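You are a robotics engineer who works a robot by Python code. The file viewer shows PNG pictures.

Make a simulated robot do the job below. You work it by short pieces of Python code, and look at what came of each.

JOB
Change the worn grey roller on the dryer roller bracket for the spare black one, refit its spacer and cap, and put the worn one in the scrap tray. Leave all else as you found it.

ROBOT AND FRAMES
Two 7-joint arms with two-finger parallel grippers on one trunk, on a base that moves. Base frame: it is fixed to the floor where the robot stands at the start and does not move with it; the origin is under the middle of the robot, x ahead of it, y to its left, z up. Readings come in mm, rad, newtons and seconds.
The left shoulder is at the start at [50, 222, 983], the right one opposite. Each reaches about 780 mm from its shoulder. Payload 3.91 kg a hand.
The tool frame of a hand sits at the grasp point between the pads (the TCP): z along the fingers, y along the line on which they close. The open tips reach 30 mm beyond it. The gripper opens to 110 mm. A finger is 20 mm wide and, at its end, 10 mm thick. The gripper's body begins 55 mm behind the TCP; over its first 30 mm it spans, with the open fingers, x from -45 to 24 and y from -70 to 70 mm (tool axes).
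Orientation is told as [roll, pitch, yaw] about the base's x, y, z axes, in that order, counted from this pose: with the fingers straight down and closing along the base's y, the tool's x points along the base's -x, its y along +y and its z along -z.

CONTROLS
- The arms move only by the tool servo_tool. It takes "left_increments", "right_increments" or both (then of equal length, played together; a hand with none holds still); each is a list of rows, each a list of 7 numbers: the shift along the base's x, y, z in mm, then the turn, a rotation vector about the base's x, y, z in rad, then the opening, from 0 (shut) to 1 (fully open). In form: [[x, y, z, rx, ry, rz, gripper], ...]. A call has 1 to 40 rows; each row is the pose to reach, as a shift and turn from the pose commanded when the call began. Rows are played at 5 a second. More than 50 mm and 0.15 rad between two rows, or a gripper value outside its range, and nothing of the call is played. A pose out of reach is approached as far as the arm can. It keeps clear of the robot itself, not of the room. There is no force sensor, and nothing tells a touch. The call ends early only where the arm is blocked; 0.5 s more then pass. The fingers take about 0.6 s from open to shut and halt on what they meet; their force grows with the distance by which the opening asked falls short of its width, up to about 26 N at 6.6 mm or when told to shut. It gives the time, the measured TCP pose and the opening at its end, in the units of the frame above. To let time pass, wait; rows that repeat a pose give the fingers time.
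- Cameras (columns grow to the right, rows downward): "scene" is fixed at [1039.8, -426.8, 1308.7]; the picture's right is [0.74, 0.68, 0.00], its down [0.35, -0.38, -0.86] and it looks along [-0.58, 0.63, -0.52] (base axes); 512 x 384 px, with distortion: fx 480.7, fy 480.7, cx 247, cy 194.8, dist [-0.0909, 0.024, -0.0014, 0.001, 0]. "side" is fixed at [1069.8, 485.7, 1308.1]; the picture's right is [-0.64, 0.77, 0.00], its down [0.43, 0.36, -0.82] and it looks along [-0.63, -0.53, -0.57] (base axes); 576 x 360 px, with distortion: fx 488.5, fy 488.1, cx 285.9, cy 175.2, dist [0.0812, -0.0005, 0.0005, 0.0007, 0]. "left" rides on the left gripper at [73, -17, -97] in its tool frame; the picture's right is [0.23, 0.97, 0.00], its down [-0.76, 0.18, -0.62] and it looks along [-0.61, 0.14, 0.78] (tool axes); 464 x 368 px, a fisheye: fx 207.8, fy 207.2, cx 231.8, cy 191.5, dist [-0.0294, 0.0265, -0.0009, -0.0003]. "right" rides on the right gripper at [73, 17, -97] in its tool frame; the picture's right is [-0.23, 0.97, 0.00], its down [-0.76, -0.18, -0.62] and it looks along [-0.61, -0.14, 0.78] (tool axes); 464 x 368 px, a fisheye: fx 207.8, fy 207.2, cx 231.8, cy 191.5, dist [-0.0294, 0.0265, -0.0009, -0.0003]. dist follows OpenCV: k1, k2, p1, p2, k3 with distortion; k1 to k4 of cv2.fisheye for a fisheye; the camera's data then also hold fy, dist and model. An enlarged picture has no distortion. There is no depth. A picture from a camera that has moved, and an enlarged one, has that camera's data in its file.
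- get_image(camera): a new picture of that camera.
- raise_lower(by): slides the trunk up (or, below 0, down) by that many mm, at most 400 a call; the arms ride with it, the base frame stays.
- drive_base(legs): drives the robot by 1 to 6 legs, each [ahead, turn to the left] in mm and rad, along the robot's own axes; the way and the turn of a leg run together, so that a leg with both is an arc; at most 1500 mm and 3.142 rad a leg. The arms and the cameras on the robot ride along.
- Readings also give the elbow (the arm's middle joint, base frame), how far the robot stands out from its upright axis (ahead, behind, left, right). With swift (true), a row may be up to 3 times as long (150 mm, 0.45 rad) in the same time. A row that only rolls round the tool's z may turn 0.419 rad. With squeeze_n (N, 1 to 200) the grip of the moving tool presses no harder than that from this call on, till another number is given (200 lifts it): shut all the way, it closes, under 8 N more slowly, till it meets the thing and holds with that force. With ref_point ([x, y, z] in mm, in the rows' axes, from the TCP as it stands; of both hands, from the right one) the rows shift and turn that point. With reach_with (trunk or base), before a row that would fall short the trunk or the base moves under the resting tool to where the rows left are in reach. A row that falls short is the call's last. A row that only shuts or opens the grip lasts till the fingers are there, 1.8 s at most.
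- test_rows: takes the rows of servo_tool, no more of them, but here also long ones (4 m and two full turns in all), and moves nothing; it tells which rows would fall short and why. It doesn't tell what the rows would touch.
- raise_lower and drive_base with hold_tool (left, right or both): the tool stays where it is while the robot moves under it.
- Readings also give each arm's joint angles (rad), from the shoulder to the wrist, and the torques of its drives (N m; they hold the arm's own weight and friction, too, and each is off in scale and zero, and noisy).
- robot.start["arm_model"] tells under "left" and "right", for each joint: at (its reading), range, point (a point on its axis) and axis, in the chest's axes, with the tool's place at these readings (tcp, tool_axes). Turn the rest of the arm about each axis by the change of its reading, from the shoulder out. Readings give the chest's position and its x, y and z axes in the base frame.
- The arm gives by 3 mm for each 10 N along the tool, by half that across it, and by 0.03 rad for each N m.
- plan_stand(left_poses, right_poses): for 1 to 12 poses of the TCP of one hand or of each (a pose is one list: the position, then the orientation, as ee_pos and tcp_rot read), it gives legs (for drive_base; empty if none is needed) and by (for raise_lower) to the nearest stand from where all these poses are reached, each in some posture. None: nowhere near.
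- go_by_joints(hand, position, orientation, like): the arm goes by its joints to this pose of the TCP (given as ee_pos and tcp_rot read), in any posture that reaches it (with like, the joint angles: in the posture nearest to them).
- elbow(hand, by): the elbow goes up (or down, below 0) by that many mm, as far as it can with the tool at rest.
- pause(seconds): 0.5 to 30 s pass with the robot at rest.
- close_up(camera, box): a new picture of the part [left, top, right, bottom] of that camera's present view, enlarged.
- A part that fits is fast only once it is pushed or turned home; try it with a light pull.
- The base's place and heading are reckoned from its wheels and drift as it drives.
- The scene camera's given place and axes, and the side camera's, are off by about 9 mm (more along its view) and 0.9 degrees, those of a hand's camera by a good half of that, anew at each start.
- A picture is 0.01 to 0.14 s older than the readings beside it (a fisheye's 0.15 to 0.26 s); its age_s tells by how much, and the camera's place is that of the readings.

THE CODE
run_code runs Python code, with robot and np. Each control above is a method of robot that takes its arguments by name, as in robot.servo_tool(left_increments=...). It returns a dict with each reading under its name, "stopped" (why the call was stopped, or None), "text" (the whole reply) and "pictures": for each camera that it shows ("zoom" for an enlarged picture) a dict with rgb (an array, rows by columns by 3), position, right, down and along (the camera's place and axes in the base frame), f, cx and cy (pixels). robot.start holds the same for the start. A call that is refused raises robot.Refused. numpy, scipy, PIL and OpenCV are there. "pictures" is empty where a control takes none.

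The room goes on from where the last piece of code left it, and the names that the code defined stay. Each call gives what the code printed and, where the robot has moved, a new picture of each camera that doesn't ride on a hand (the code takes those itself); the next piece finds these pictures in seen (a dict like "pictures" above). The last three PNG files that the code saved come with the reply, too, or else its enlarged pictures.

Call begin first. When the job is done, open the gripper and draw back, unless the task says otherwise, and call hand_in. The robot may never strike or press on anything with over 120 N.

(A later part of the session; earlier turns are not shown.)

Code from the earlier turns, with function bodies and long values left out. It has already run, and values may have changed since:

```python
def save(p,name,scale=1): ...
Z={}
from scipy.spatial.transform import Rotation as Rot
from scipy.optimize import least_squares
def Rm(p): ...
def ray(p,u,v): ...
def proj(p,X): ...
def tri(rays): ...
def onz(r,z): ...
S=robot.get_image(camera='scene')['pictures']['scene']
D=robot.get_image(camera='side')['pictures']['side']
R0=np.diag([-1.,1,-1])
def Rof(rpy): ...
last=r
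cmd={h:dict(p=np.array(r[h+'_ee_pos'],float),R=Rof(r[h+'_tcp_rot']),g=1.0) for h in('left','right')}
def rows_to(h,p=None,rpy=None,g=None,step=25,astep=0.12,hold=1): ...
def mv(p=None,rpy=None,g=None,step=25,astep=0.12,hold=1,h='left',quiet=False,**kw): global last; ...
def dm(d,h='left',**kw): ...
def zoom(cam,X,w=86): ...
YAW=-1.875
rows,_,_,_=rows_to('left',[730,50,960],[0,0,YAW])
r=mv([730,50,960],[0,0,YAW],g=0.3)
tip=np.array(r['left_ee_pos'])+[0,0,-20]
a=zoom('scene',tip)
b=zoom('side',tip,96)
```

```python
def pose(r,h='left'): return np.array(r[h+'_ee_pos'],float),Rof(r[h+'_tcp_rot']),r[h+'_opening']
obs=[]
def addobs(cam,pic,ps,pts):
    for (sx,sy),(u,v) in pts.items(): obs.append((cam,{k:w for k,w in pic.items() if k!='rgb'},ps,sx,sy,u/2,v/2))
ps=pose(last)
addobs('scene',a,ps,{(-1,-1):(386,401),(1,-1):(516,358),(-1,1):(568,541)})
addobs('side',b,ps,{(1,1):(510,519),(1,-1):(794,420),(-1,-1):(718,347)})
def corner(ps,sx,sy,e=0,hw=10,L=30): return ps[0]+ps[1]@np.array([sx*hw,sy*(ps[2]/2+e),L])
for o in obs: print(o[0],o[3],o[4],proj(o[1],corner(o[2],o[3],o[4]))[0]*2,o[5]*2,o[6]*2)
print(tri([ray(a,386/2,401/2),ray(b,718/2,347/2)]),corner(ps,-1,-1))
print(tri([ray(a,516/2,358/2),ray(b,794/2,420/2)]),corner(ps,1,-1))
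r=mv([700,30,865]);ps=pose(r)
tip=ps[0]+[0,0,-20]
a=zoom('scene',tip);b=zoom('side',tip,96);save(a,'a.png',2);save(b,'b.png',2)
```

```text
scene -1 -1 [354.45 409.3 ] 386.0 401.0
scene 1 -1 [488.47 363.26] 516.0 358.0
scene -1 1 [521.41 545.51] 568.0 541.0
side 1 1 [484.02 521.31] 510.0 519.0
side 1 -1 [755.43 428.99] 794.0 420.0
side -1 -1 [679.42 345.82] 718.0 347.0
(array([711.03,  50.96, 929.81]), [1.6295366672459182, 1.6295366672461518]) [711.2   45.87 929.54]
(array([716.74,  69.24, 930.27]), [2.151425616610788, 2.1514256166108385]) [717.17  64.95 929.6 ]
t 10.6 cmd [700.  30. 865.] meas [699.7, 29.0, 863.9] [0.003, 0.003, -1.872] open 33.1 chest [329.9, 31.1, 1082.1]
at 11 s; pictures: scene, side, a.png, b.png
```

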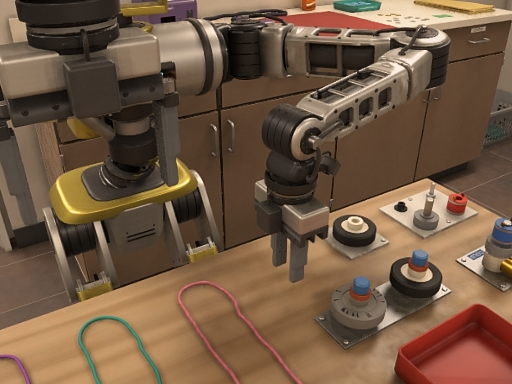

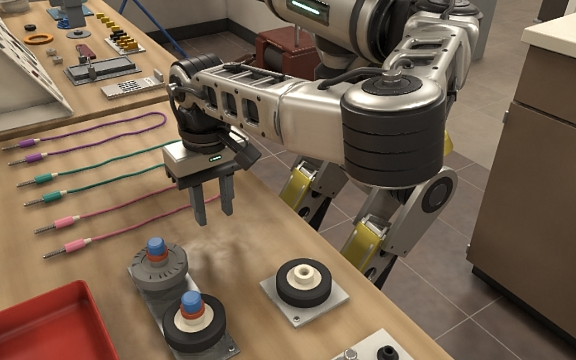

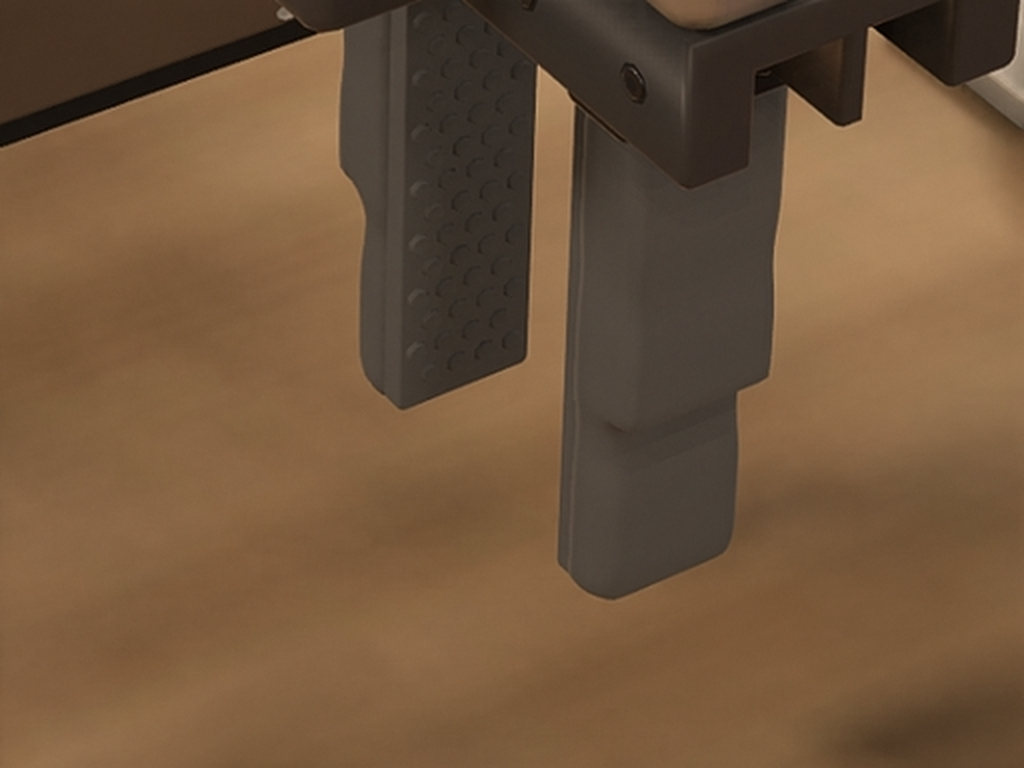

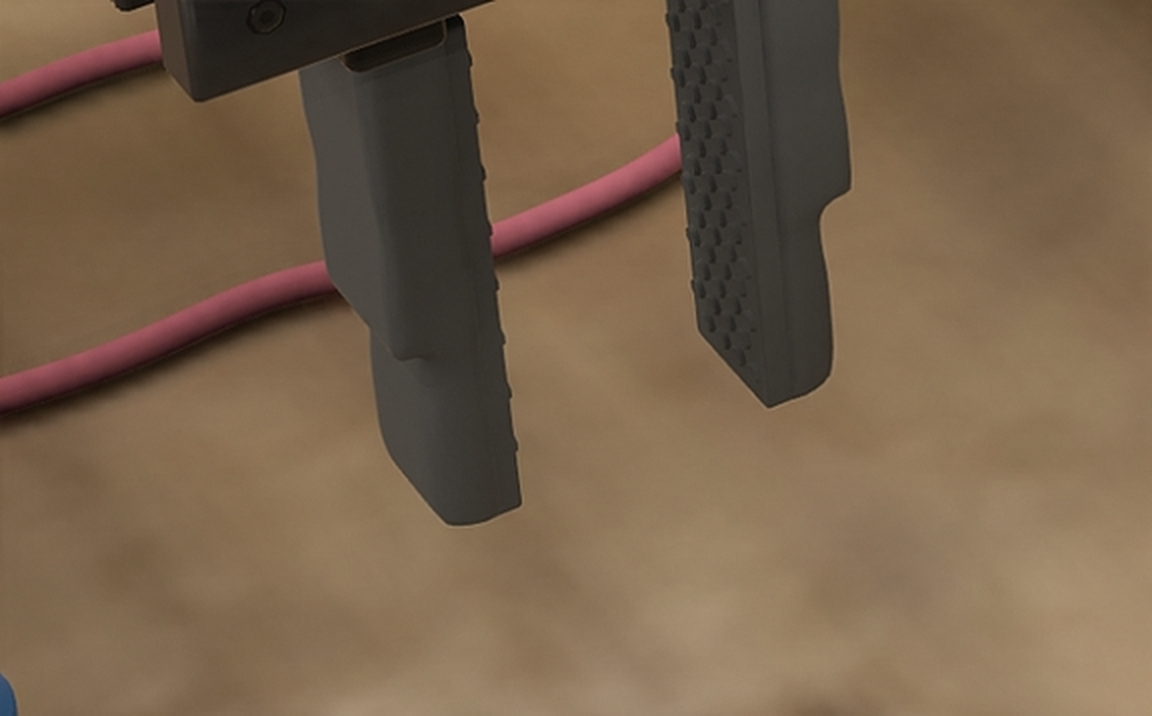

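```python
addobs('scene',a,ps,{(-1,-1):(402,409),(1,-1):(526,360),(-1,1):(558,562)})
addobs('side',b,ps,{(1,1):(521,504),(1,-1):(769,407),(-1,-1):(699,330)})
mv([700,30,930])
r=mv([815,43,925]);ps=pose(r)
tip=ps[0]+[0,0,-35]
a=zoom('scene',tip);b=zoom('side',tip,96);save(a,'a.png',2);save(b,'b.png',2)
save(robot.get_image(camera='left')['pictures']['left'],'c.png',2)
```

```text
t 11.6 cmd [700.  30. 930.] meas [700.4, 29.9, 928.5] [0.004, 0.002, -1.868] open 33.1 chest [328.4, 30.2, 1080.3]
t 13.0 cmd [815.  43. 925.] meas [815.3, 43.1, 924.5] [0.0, 0.0, -1.871] open 33.1 chest [329.2, 29.9, 1083.4]
at 13 s; pictures: scene, side, a.png, b.png, c.png
```

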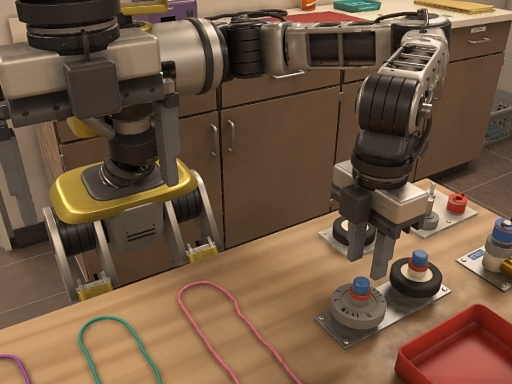

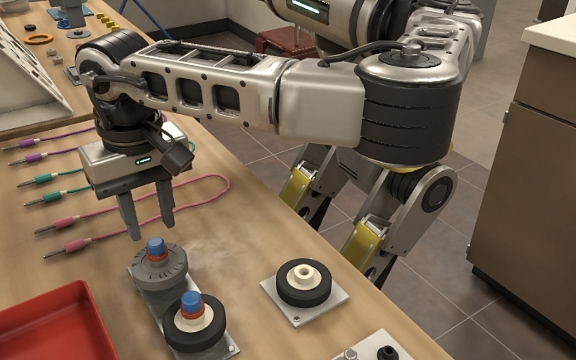

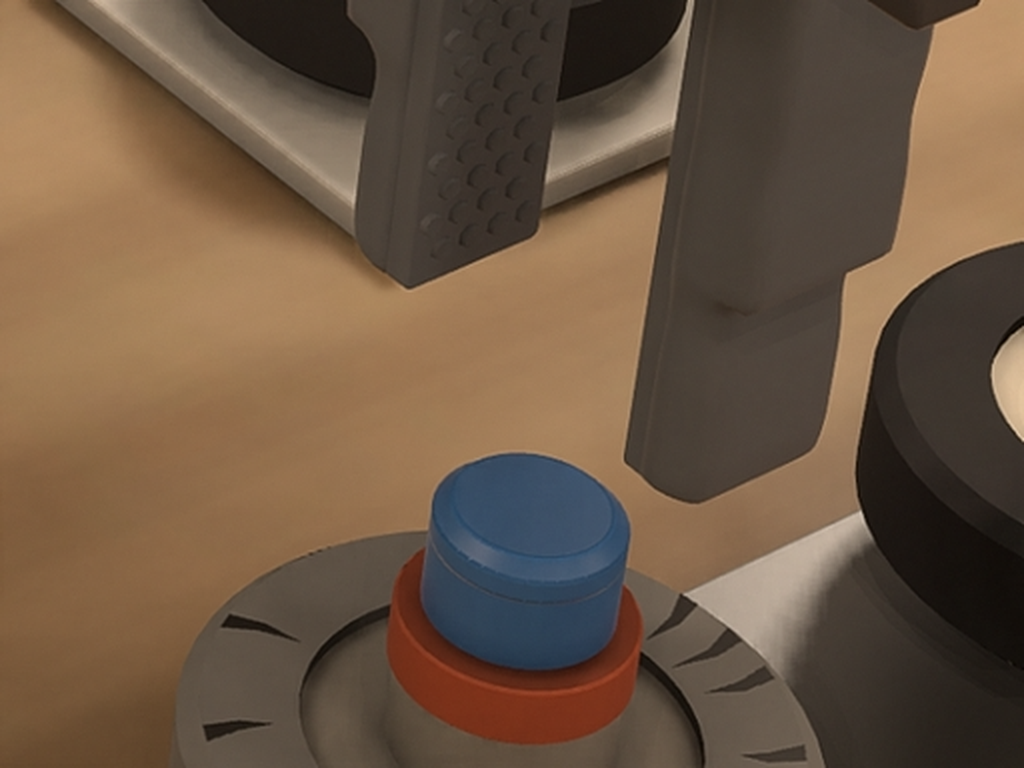

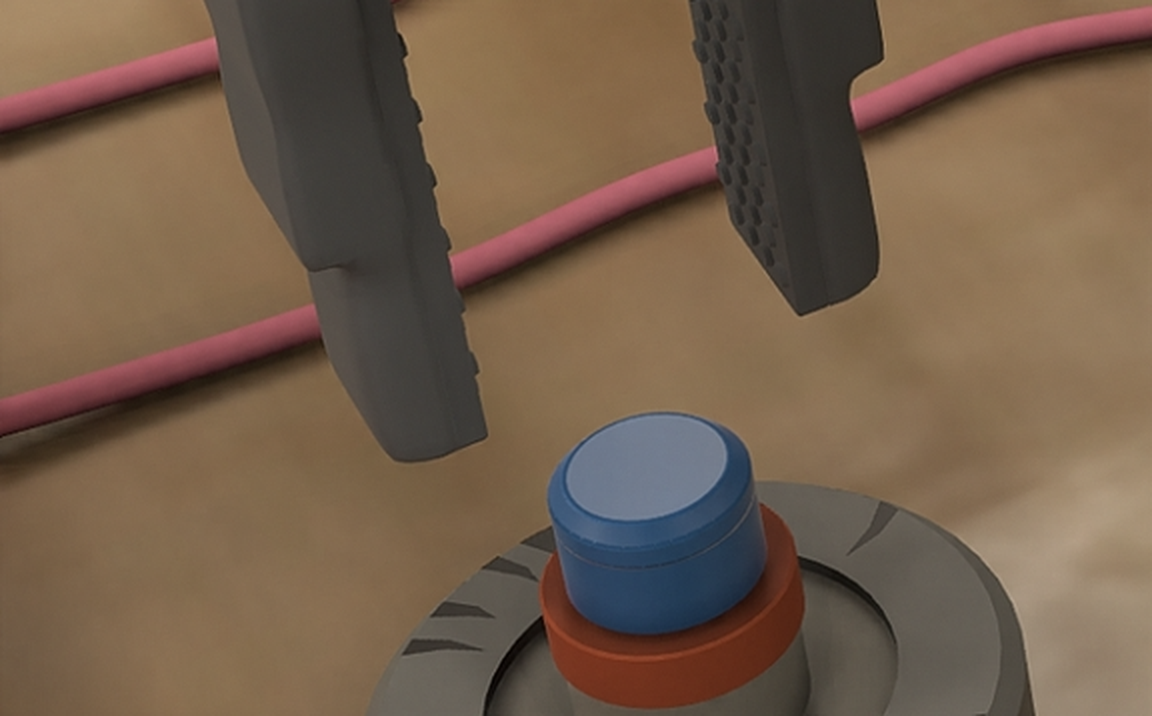

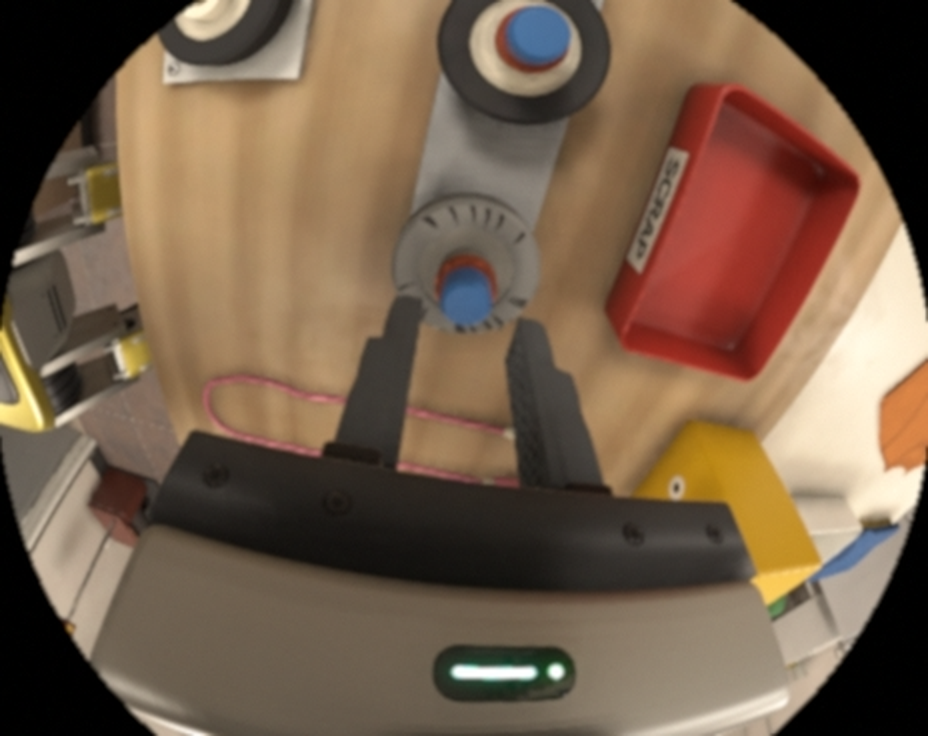

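```python
addobs('scene',a,ps,{(-1,-1):(408,289),(1,-1):(537,233),(-1,1):(625,459)})
addobs('side',b,ps,{(1,1):(487,436),(1,-1):(801,316),(-1,-1):(731,221)})
capA=(a,b)
mv([760,100,935])
mv([708,207,935])
r=mv([708,207,895]);ps=pose(r)
tip=ps[0]+[0,0,-40]
a=zoom('scene',tip);b=zoom('side',tip,96);save(a,'a.png',2);save(b,'b.png',2)
save(robot.get_image(camera='left')['pictures']['left'],'c.png',2)
```

```text
t 14.3 cmd [760. 100. 935.] meas [759.9, 99.7, 934.4] [0.004, 0.002, -1.871] open 33.1 chest [329.1, 30.8, 1080.3]
t 15.8 cmd [708. 207. 935.] meas [706.8, 207.4, 933.9] [0.004, 0.002, -1.871] open 33.1 chest [329.1, 30.7, 1080.3]
t 16.6 cmd [708. 207. 895.] meas [706.9, 207.3, 894.5] [0.002, 0.002, -1.871] open 33.1 chest [329.0, 30.9, 1080.3]
at 17 s; pictures: scene, side, a.png, b.png, c.png
```

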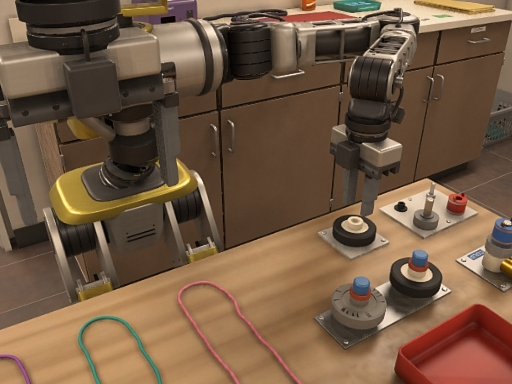

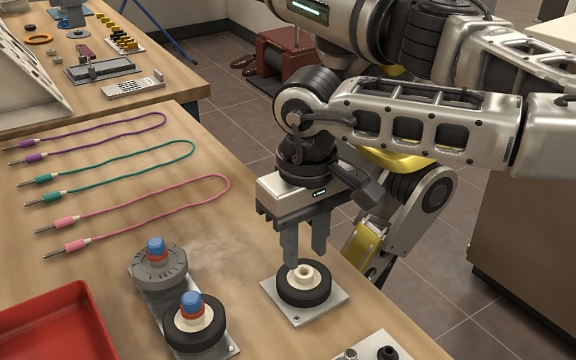

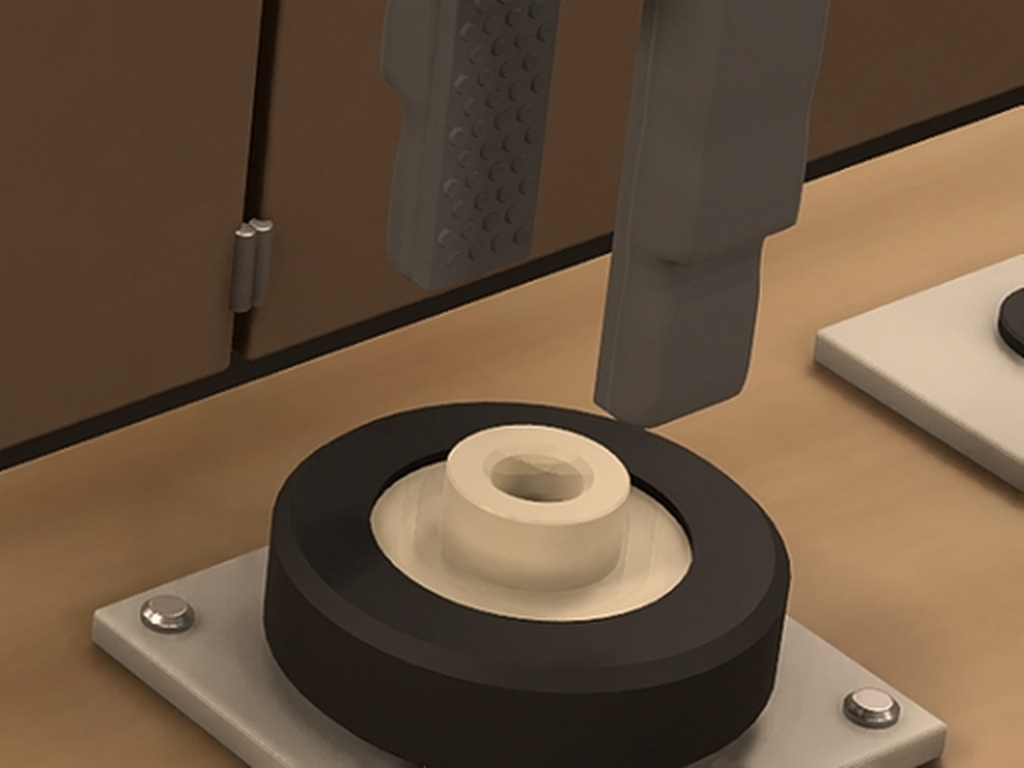

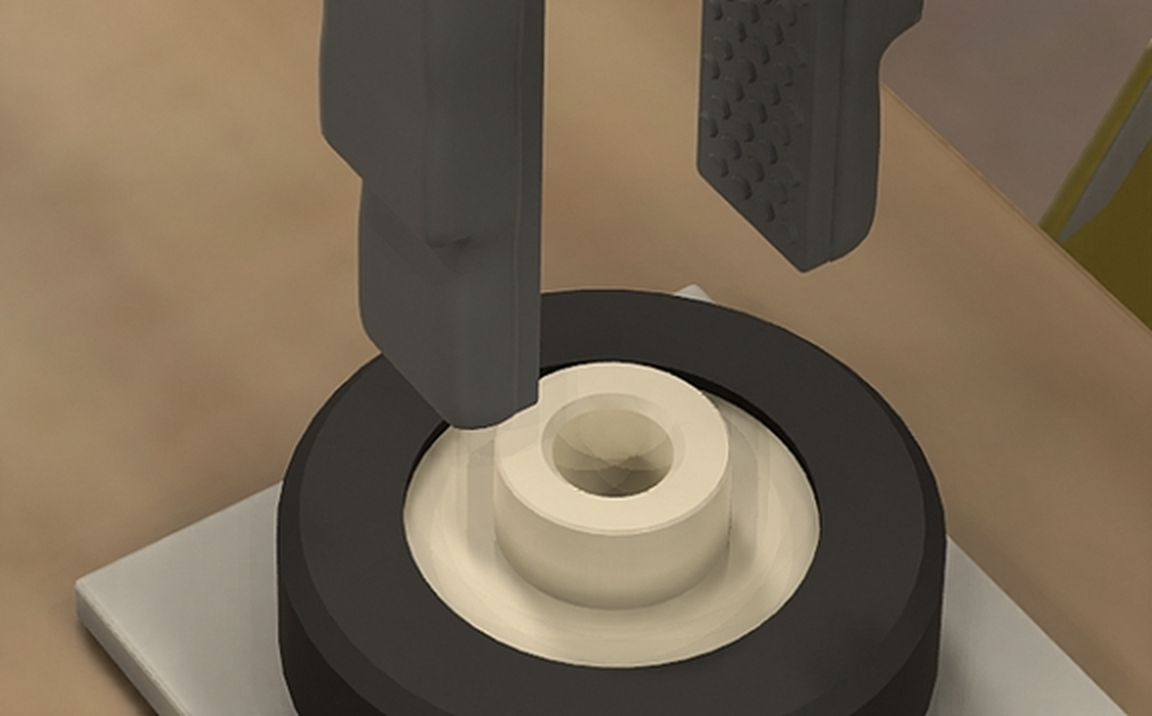

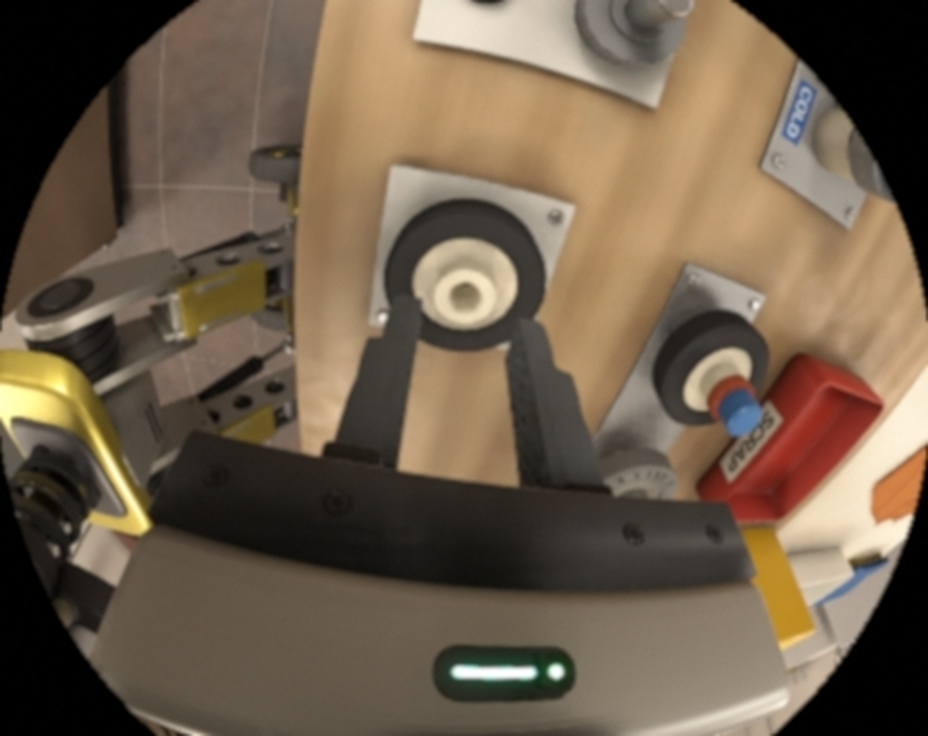

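```python
addobs('scene',a,ps,{(-1,-1):(430,291),(1,-1):(530,258),(-1,1):(595,402)})
addobs('side',b,ps,{(1,1):(538,402),(1,-1):(804,273),(-1,-1):(698,171)})
spA=(a,b)
def corr(p,x):
    q=dict(p);R=Rot.from_rotvec(x[3:6]).as_matrix()
    q['position']=np.array(p['position'])+x[:3]
    M=Rm(p); U,_,Vt=np.linalg.svd(M);M=U@Vt
    for k,row in zip(('right','down','along'),M): q[k]=R@row
    return q
pk=[(-1,-1),(1,-1),(-1,1),(1,1),(1,-1),(-1,-1)]
def res(x):
    o_=[]
    for i,(cam,pic,ps,sx,sy,u,v) in enumerate(obs):
        q=corr(pic,x[:6] if cam=='scene' else x[6:12])
        k=i//6
        X=corner(ps,sx,sy,x[12],x[13],30)+x[14+3*k:17+3*k]
        o_+=list((proj(q,X)[0]-[u,v])/1.0)
    o_+=list(x[0:3]/10)+list(x[3:6]/0.015)+list(x[6:9]/10)+list(x[9:12]/0.015)+list(x[14:]/0.5)
    return np.array(o_)
x0=np.zeros(14+3*(len(obs)//6));x0[13]=10
s=least_squares(res,x0,x_scale=[1,1,1,.001,.001,.001]*2+[1]*(len(x0)-12));CX=s.x
print(CX[:3],CX[3:6]*57.3,CX[6:9],CX[9:12]*57.3,CX[12:14]);print(CX[14:].reshape(-1,3));print(np.abs(s.fun[:len(obs)*2]).max(),s.fun[:len(obs)*2].std())
def C(p): return corr(p,CX[:6] if p['position'][1]<0 else CX[6:12])
def T(a,ua,b,ub): return tri([ray(C(a),ua[0]/2,ua[1]/2),ray(C(b),ub[0]/2,ub[1]/2)])
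print('cap',T(Z['s1'],(556,152),Z['d1'],(513,116)),T(capA[0],(533,505),capA[1],(647,467)))
print('spare',T(spA[0],(538,471),spA[1],(612,446)))
print('plate corner top',T(spA[0],(945,728),Z['d2'],(356,730)))
print('plate corner top',T(Z['s2'],(430,697),Z['d2'],(54,315)),'bottom',T(Z['s2'],(428,724),Z['d2'],(55,348)))
```

```text
[ -6.14   5.23 -18.26] [ 0.32  1.04 -0.23] [ 7.08 -5.12  1.26] [-0.01 -0.07 -0.53] [0.83 9.54]
[[-0.01 -0.51 -0.03]
 [-0.33 -0.07  0.25]
 [ 0.08  0.41  0.03]
 [ 0.26  0.17 -0.2 ]]
1.7379936079731237 0.4963593991253812
cap (array([813.46,  41.36, 871.52]), [0.010264171482353895, 0.010264171482540772]) (array([813.56,  41.48, 871.65]), [0.1068897566498145, 0.10688975664957164])
spare (array([706.86, 206.97, 839.63]), [0.37049107580977875, 0.37049107580969026])
plate corner top (array([764.93, 228.68, 809.53]), [0.8338331605025449, 0.8338331605025249])
plate corner top (array([735.7 , 152.17, 804.7 ]), [0.018588290180100397, 0.01858829018001584]) bottom (array([735.98, 152.69, 799.45]), [0.39760811000954466, 0.3976081100094864])
at 17 s; pictures: none, as the robot has not moved
```

```python
def rad(p,c,u,v):
    o,d=ray(C(p),u/2,v/2); n=np.array([-d[1],d[0]]);n/=np.linalg.norm(n)
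    return float((o[:2]-np.array(c[:2]))@n)
def zfront(p,c,r_,u,v,back=False):
    o,d=ray(C(p),u/2,v/2);w=o[:2]-np.array(c[:2]);A=d[:2]@d[:2];B=2*w@d[:2];Cc=w@w-r_*r_
    t=(-B+(1 if back else -1)*np.sqrt(B*B-4*A*Cc))/(2*A);return float(o[2]+t*d[2])
G=np.array([813.5,41.4]);SP=np.array([706.9,207.0])
s1,d1=Z['s1'],Z['d1']
print('cap',rad(s1,G,449,220),rad(s1,G,651,220),rad(d1,G,421,180),rad(d1,G,629,165))
print('spacer',rad(s1,G,413,280),rad(s1,G,667,285),rad(d1,G,409,260),rad(d1,G,669,230))
print('hub',rad(s1,G,413,360),rad(s1,G,640,390),rad(d1,G,443,360),rad(d1,G,677,320))
print('tyre',rad(s1,G,195,410),rad(s1,G,843,490),rad(d1,G,235,480),rad(d1,G,903,360))
print('cap bottom',zfront(s1,G,12,548,317),zfront(d1,G,12,530,282))
print('spacer top',zfront(s1,G,15.5,545,340),zfront(d1,G,15.5,540,307),'bot',zfront(s1,G,15.5,540,391),zfront(d1,G,15.5,545,355))
print('hub bot',zfront(s1,G,14,535,466),zfront(d1,G,14,560,429))
print('tyre chamfer',zfront(s1,G,40,545,626),zfront(d1,G,40,545,591),'bot',zfront(s1,G,40,545,730),zfront(d1,G,40,560,694))
s2,d2=Z['s2'],Z['d2']
print('sp hub',rad(s2,SP,387,270),rad(s2,SP,574,290),rad(d2,SP,413,230),rad(d2,SP,616,230))
print('sp bore',rad(d2,SP,463,205),rad(d2,SP,567,205),rad(d2,SP,453,198),rad(d2,SP,577,198))
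print('sp tyre',rad(s2,SP,210,340),rad(s2,SP,732,390),rad(d2,SP,227,310),rad(d2,SP,799,310))
print('sp hub bot',zfront(d2,SP,14,515,338),'tyre ch',zfront(d2,SP,40,515,489),zfront(s2,SP,40,490,465),'bot',zfront(d2,SP,40,515,575),zfront(s2,SP,40,490,559))
```

```text
cap 10.761726228276757 -11.316847060073343 10.92514517986723 -11.19550626783007
spacer 13.894718288483801 -14.151585649371043 13.983907298089662 -14.167657039932266
hub 12.730139682072661 -13.02192625518046 12.731677242216023 -13.216849186803898
tyre 36.992989717935046 -36.91239010589334 37.34117112023387 -37.43979260568864
cap bottom 857.5779002479219 857.7550893470523
spacer top 857.2293849364125 857.0670752943506 bot 849.657679692991 849.9084402595696
hub bot 836.9936533784853 837.0733043722214
tyre chamfer 837.7046966670495 838.5314089432337 bot 822.0146584652008 822.5410301647861
sp hub 13.163391700129239 -13.252428549707247 12.99170678159527 -13.063645760102816
sp bore 6.625753080896118 -6.67404692890787 7.922601978944641 -7.9167231716614594
sp tyre 37.27518654539483 -36.94182917737828 37.075547279840066 -37.07310759548304
sp hub bot 828.8504334791907 tyre ch 830.3471063644706 829.1246028793441 bot 814.6433778534254 813.1687649849331
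at 17 s; pictures: none, as the robot has not moved
```

```python
def look(X,ws=86,wd=96,hand=False):
    global a,b
    a=zoom('scene',X,ws);b=zoom('side',X,wd);save(a,'a.png',2);save(b,'b.png',2)
    if hand: save(robot.get_image(camera='left')['pictures']['left'],'c.png',2)
    return a,b
mv([708,207,940])
mv([760,100,940],g=0.34)
mv([813.5,41.4,925])
r=mv([813.5,41.4,889],step=10,hold=2)
look([813.5,41.4,862]);
```

```text
t 17.5 cmd [708. 207. 940.] meas [710.0, 206.6, 939.1] [0.002, 0.002, -1.869] open 33.1 chest [329.2, 30.2, 1086.9]
t 19.0 cmd [760. 100. 940.] meas [759.8, 99.6, 938.9] [0.0, 0.002, -1.869] open 37.1 chest [329.0, 30.3, 1086.9]
t 20.2 cmd [813.5  41.4 925. ] meas [813.0, 42.8, 925.2] [0.002, 0.002, -1.871] open 37.1 chest [329.0, 30.3, 1086.5]
t 21.5 cmd [813.5  41.4 889. ] meas [813.3, 42.6, 889.1] [0.004, 0.003, -1.87] open 37.1 chest [326.8, 30.6, 1085.9]
at 22 s; pictures: scene, side, a.png, b.png
```

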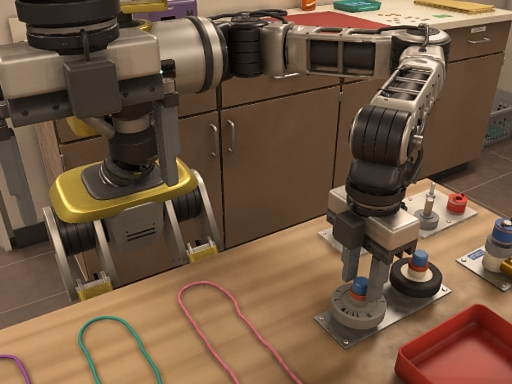

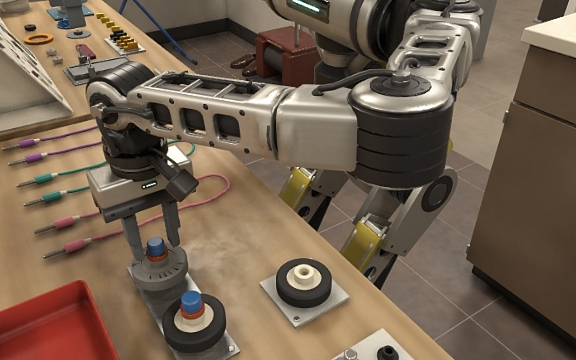

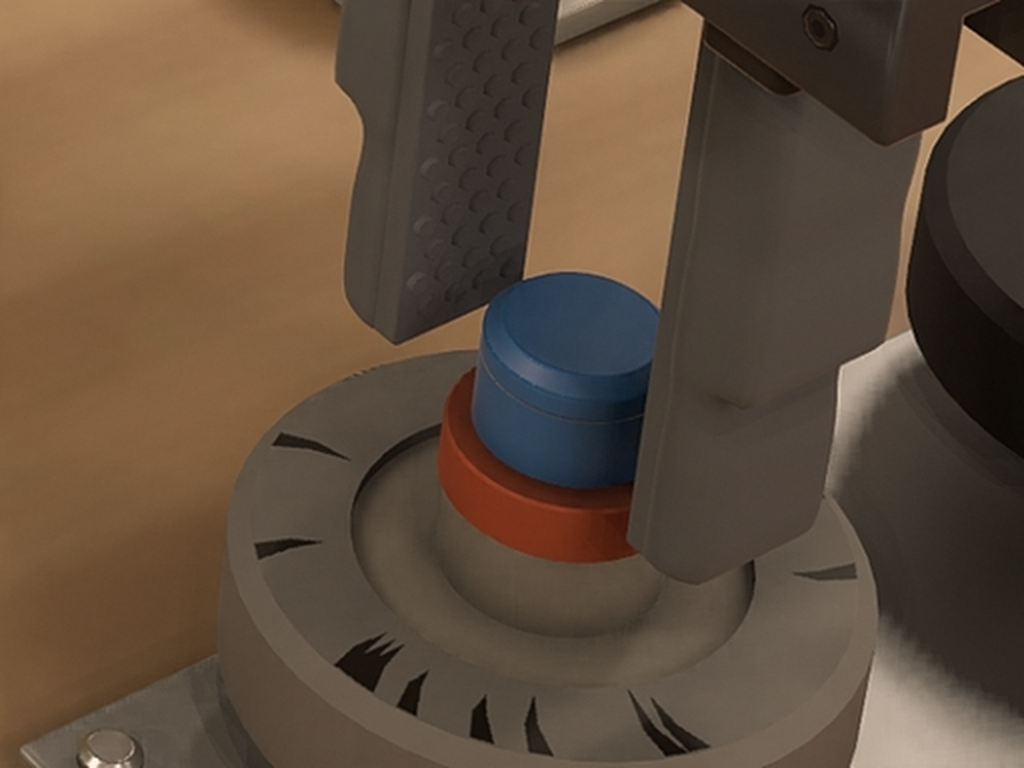

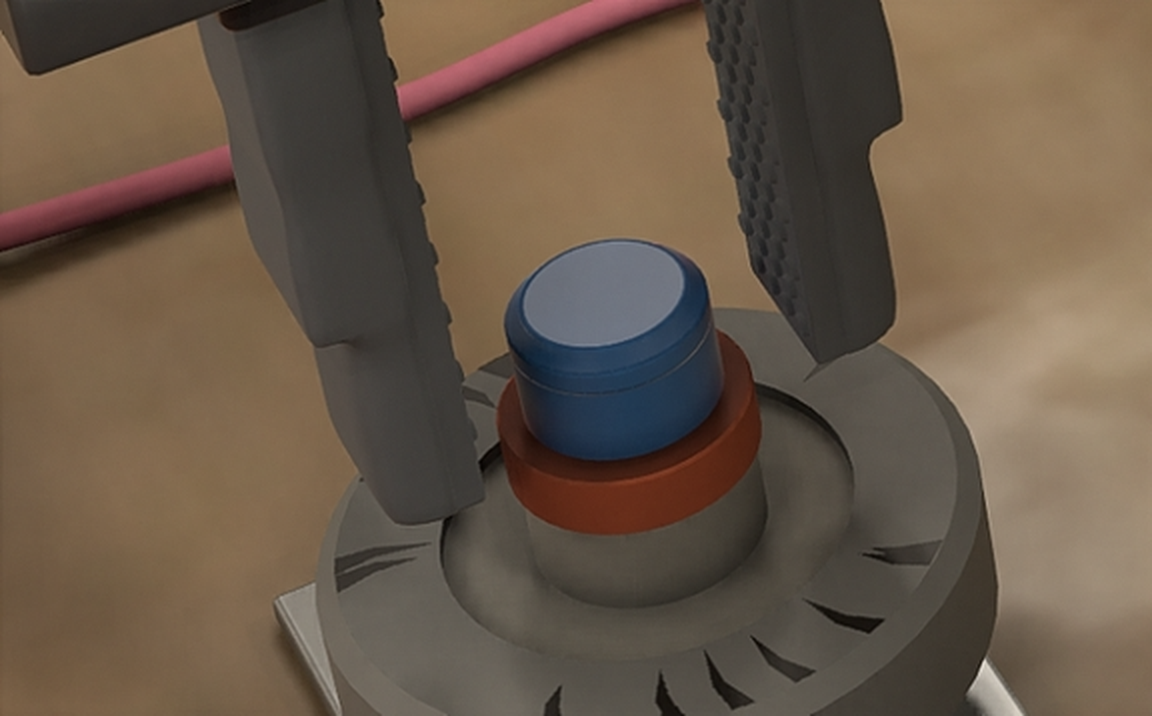

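```python
def tipfit(a,pa,b,pb,ps=None):
    ps=ps or pose(last)
    def f(x):
        o_=[]
        for pic,pts in((a,pa),(b,pb)):
            for (sx,sy),(u,v) in pts.items():
                o_+=list(proj(C(pic),corner(ps,sx,sy,CX[12]+x[3],CX[13])+x[:3])[0]-[u/2,v/2])
        return o_+[x[3]/0.5]
    s=least_squares(f,np.zeros(4));print('true TCP',ps[0]+s.x[:3],'minus meas',s.x,'minus cmd',ps[0]+s.x[:3]-cmd['left']['p'],'res',np.abs(s.fun).max())
    return ps[0]+s.x[:3]
tipfit(a,{(-1,-1):(396,344),(-1,1):(628,540)},b,{(1,1):(484,499),(1,-1):(819,364),(-1,-1):(752,272)})
```

```text
true TCP [813.56  41.64 888.68] minus meas [ 0.26 -0.96 -0.42  0.05] minus cmd [ 0.06  0.24 -0.32] res 0.8700256410934628
at 22 s; pictures: none, as the robot has not moved
```

```python
mv([813.5,41.3,888.5])
r=mv(g=0.0,hold=3);print(r['left_joint torques'])
r=dm([0,0,4],step=1.0,hold=2);print(r['left_joint torques'])
look([813.5,41.4,862]);
```

```text
t 22.2 cmd [813.5  41.3 888.5] meas [813.9, 41.7, 887.7] [0.004, 0.003, -1.87] open 37.1 chest [326.9, 30.6, 1085.9]
t 23.4 cmd [813.5  41.3 888.5] meas [813.6, 41.8, 887.9] [0.005, 0.002, -1.871] open 21.0 chest [326.8, 30.6, 1085.9]
[13.9, -0.57, 6.0, -0.33, -0.18, 0.07, 0.0]
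t 24.8 cmd [813.5  41.3 892.5] meas [813.4, 40.0, 892.4] [0.003, 0.003, -1.87] open 21.0 chest [326.9, 30.6, 1086.0]
[13.21, -0.97, 5.73, -0.26, -0.1, 0.03, 0.0]
at 25 s; pictures: scene, side, a.png, b.png
```

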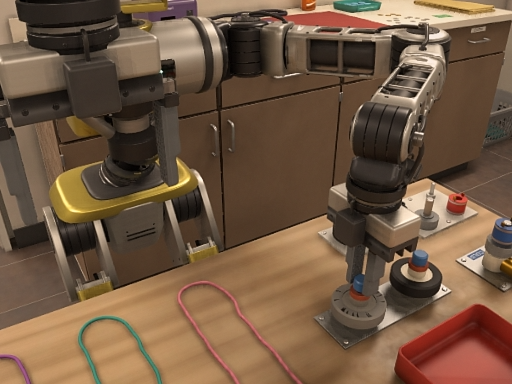

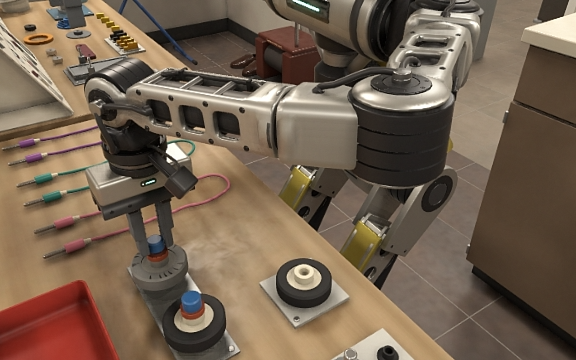

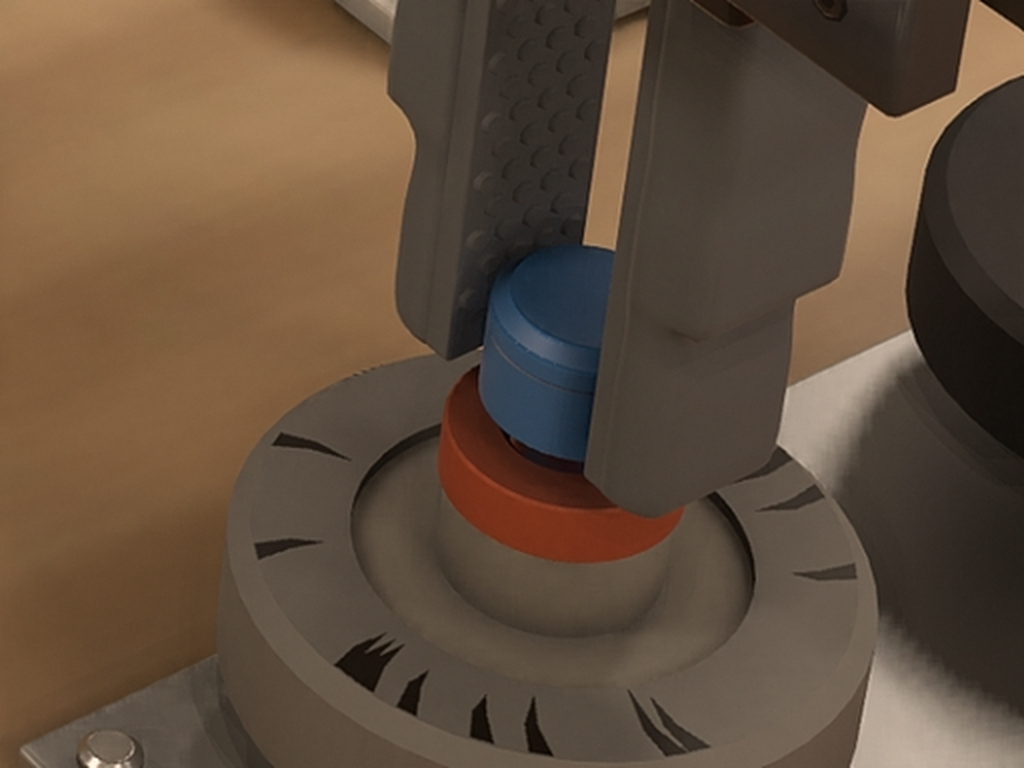

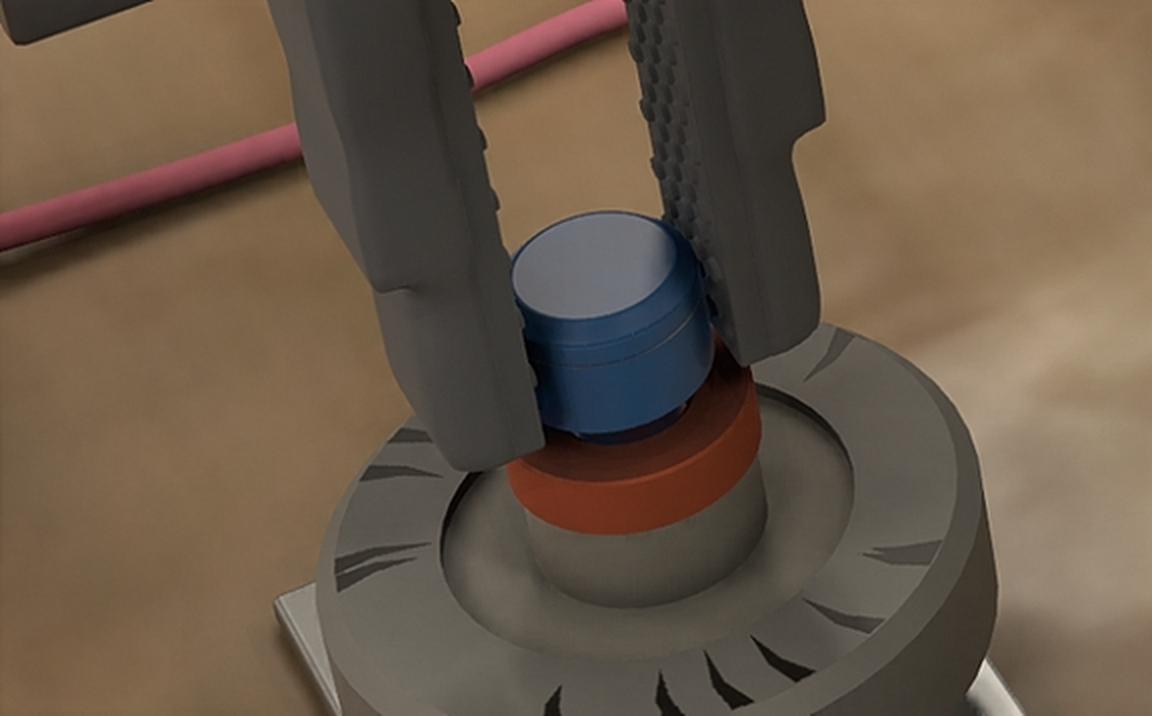

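```python
r=dm([0,0,14],step=2.0,hold=0)
r=dm([0,0,16],step=4.0,hold=2)
look([813.5,41.4,872]);
```

```text
t 26.4 cmd [813.5  41.3 906.5] meas [812.4, 41.7, 906.2] [0.002, 0.002, -1.872] open 21.0 chest [326.9, 30.6, 1085.9]
t 27.7 cmd [813.5  41.3 922.5] meas [813.5, 40.8, 922.5] [0.002, 0.002, -1.872] open 21.0 chest [326.9, 30.6, 1085.9]
at 28 s; pictures: scene, side, a.png, b.png
```

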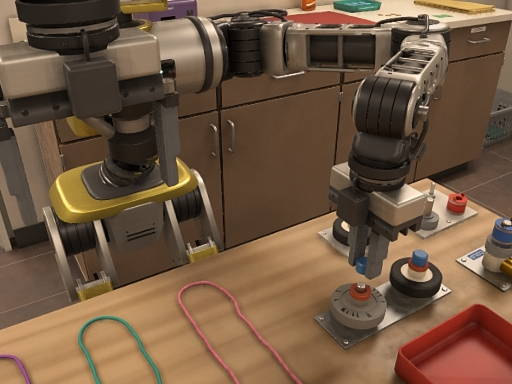

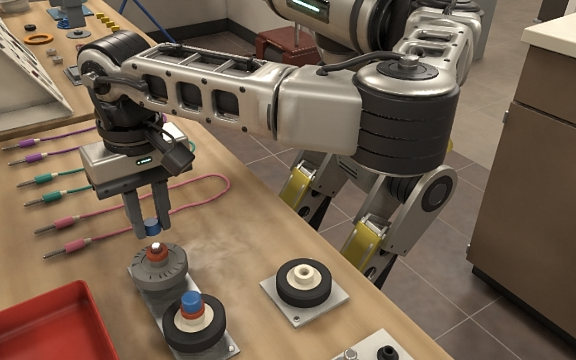

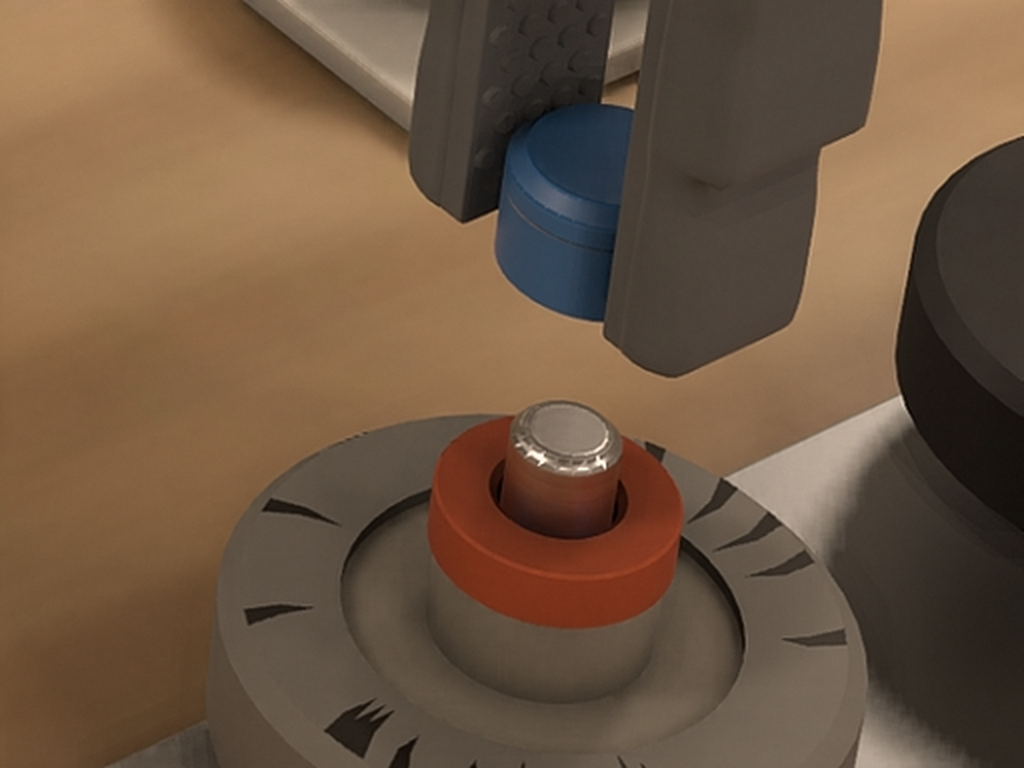

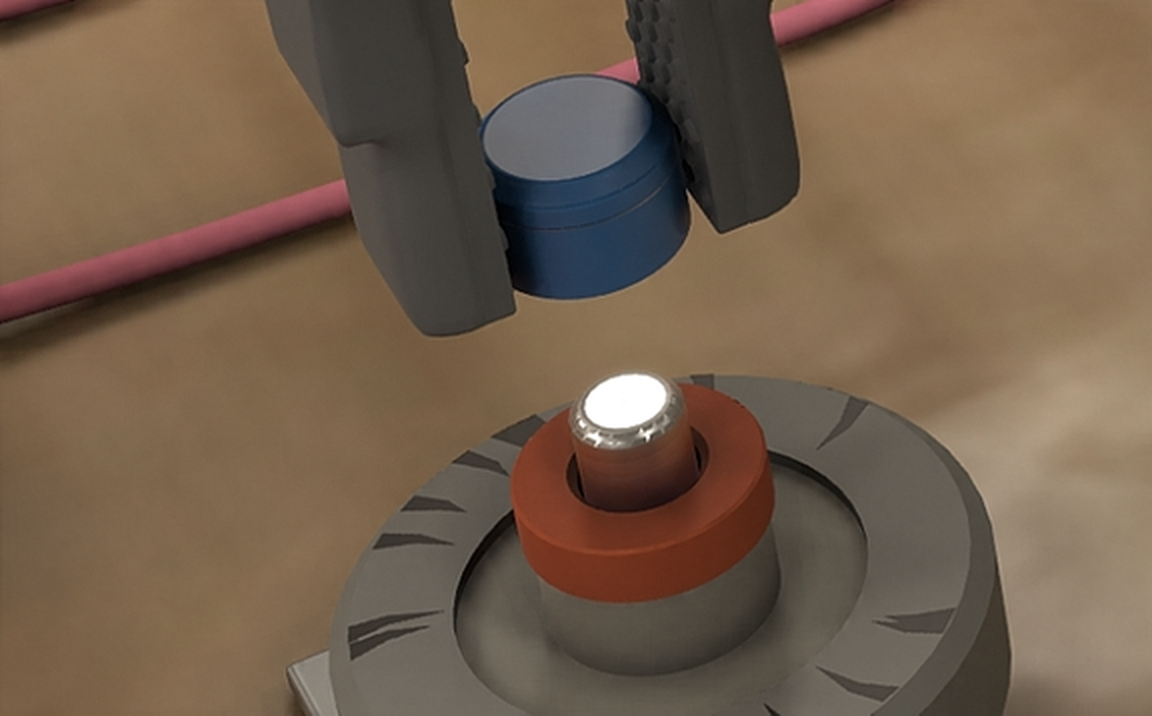

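```python
SH,_=T(a,(567,429),b,(627,401));print('shaft top',SH,_,rad(a,SH,507,470),rad(a,SH,620,480),rad(b,SH,574,440),rad(b,SH,690,425))
print('cap',T(a,(607,158),b,(566,128)),'bottom',zfront(b,G,11,575,298),zfront(a,G,11,585,319))
print('spacer top',T(a,(557,491),b,(638,466)),zfront(a,G,14,557,577),zfront(a,G,14,555,628),zfront(b,G,14,635,552),zfront(b,G,14,635,601))
CAPXY=np.array([715.,15.])
mv([*CAPXY,922.5])
r=mv([*CAPXY,838],step=15,hold=2)
look([*CAPXY,812]);
```

```text
shaft top [813.4   41.48 865.62] [0.15005695130487431, 0.1500569513049686] 5.839260836355777 -6.716451676279718 6.262798593951203 -6.24087247924993
cap (array([813.76,  41.  , 904.99]), [0.14665394414825325, 0.14665394414841643]) bottom 890.7376912236502 890.4982793805779
spacer top (array([813.47,  41.5 , 856.15]), [0.09252309485839712, 0.09252309485853487]) 855.7649274534792 848.2096941777525 856.0878478056176 848.7984329409696
t 29.1 cmd [715.   15.  922.5] meas [713.9, 15.5, 922.7] [0.002, 0.003, -1.872] open 21.0 chest [328.5, 30.4, 1089.5]
t 30.8 cmd [715.  15. 838.] meas [714.9, 14.5, 837.6] [0.002, 0.002, -1.869] open 21.0 chest [328.8, 29.5, 1093.1]
at 31 s; pictures: scene, side, a.png, b.png
```

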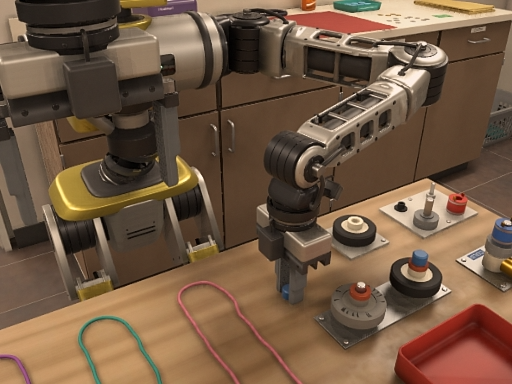

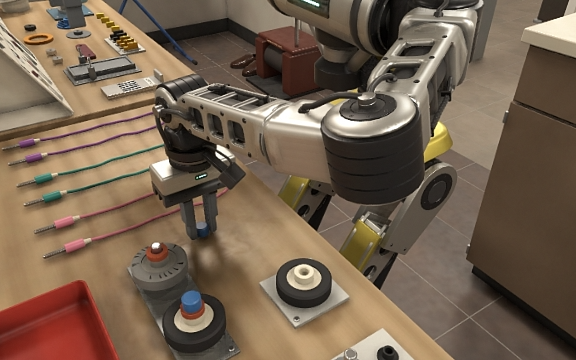

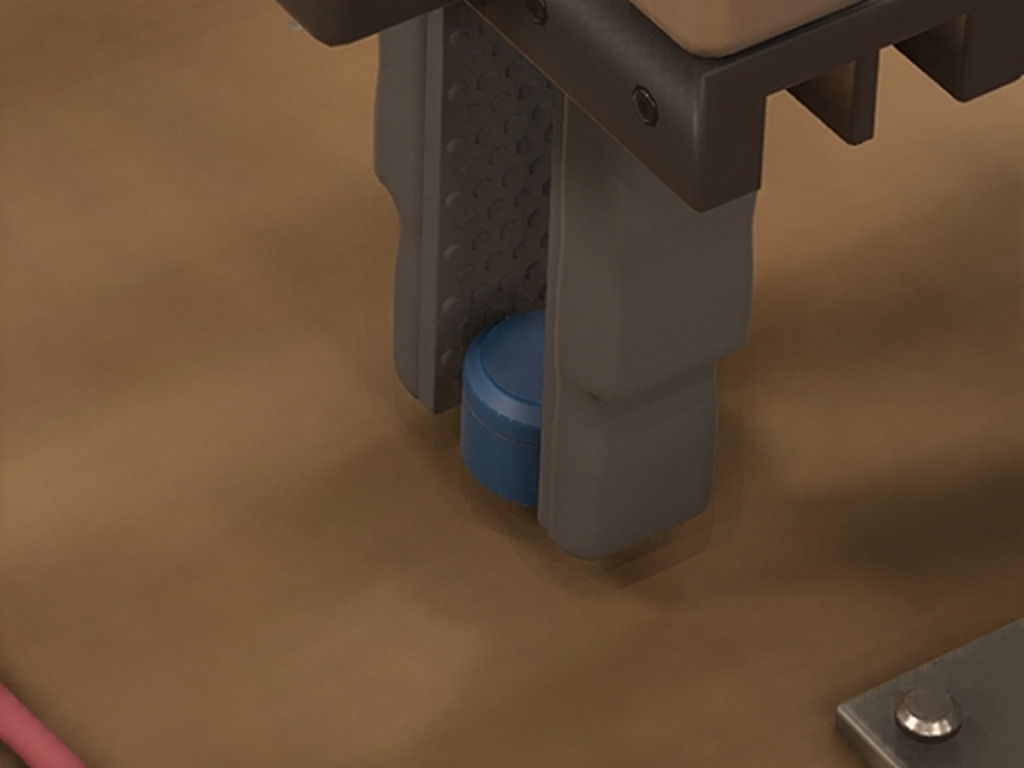

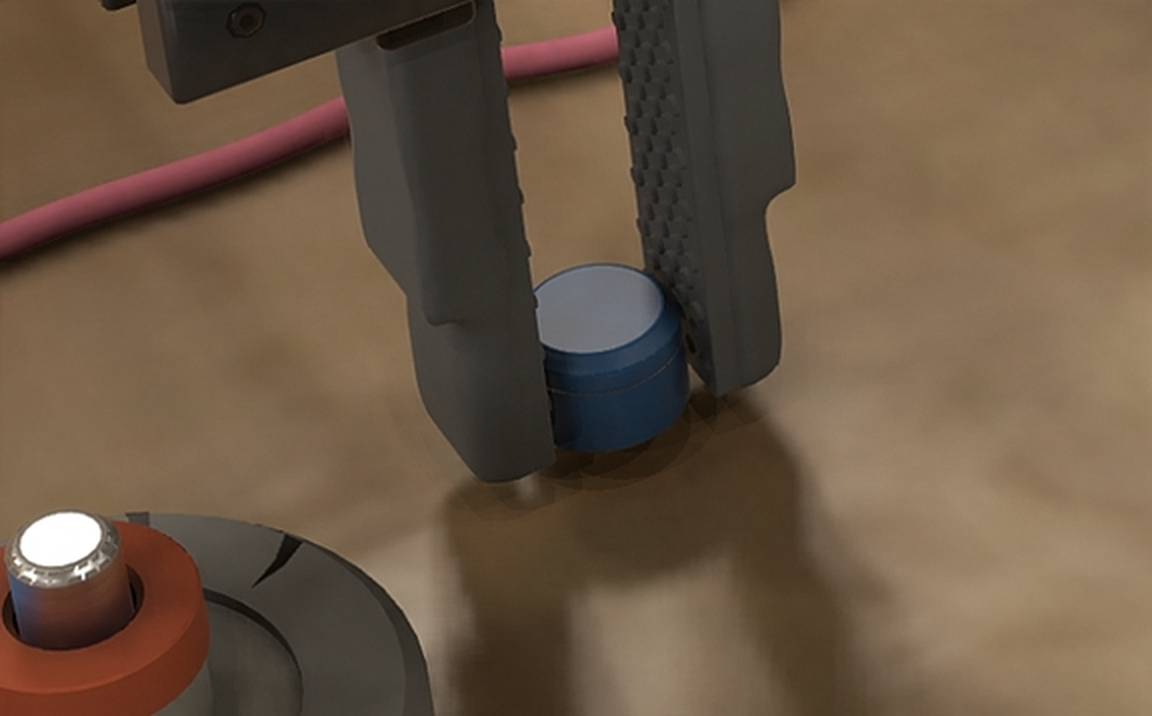

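```python
r=mv([*CAPXY,831.6],step=1.6,hold=2);print(r['left_joint torques'])
look([*CAPXY,812]);save(b,'c.png',2);print(zfront(b,CAPXY,11,600,480))
r=mv(g=0.34,hold=2)
r=mv([*CAPXY,870],step=10)
look([*CAPXY,812]);
```

```text
t 32.1 cmd [715.   15.  831.6] meas [715.4, 15.0, 830.8] [0.002, 0.002, -1.869] open 21.0 chest [328.9, 29.5, 1093.1]
[12.37, -0.46, 5.5, 0.87, 0.03, -0.02, 0.01]
800.6209935355264
t 33.1 cmd [715.   15.  831.6] meas [715.4, 15.0, 830.8] [0.003, 0.001, -1.871] open 37.0 chest [328.9, 29.5, 1093.1]
t 34.3 cmd [715.  15. 870.] meas [714.7, 15.7, 869.2] [0.003, 0.001, -1.871] open 37.0 chest [328.8, 29.5, 1093.1]
at 34 s; pictures: scene, side, c.png, a.png, b.png
```

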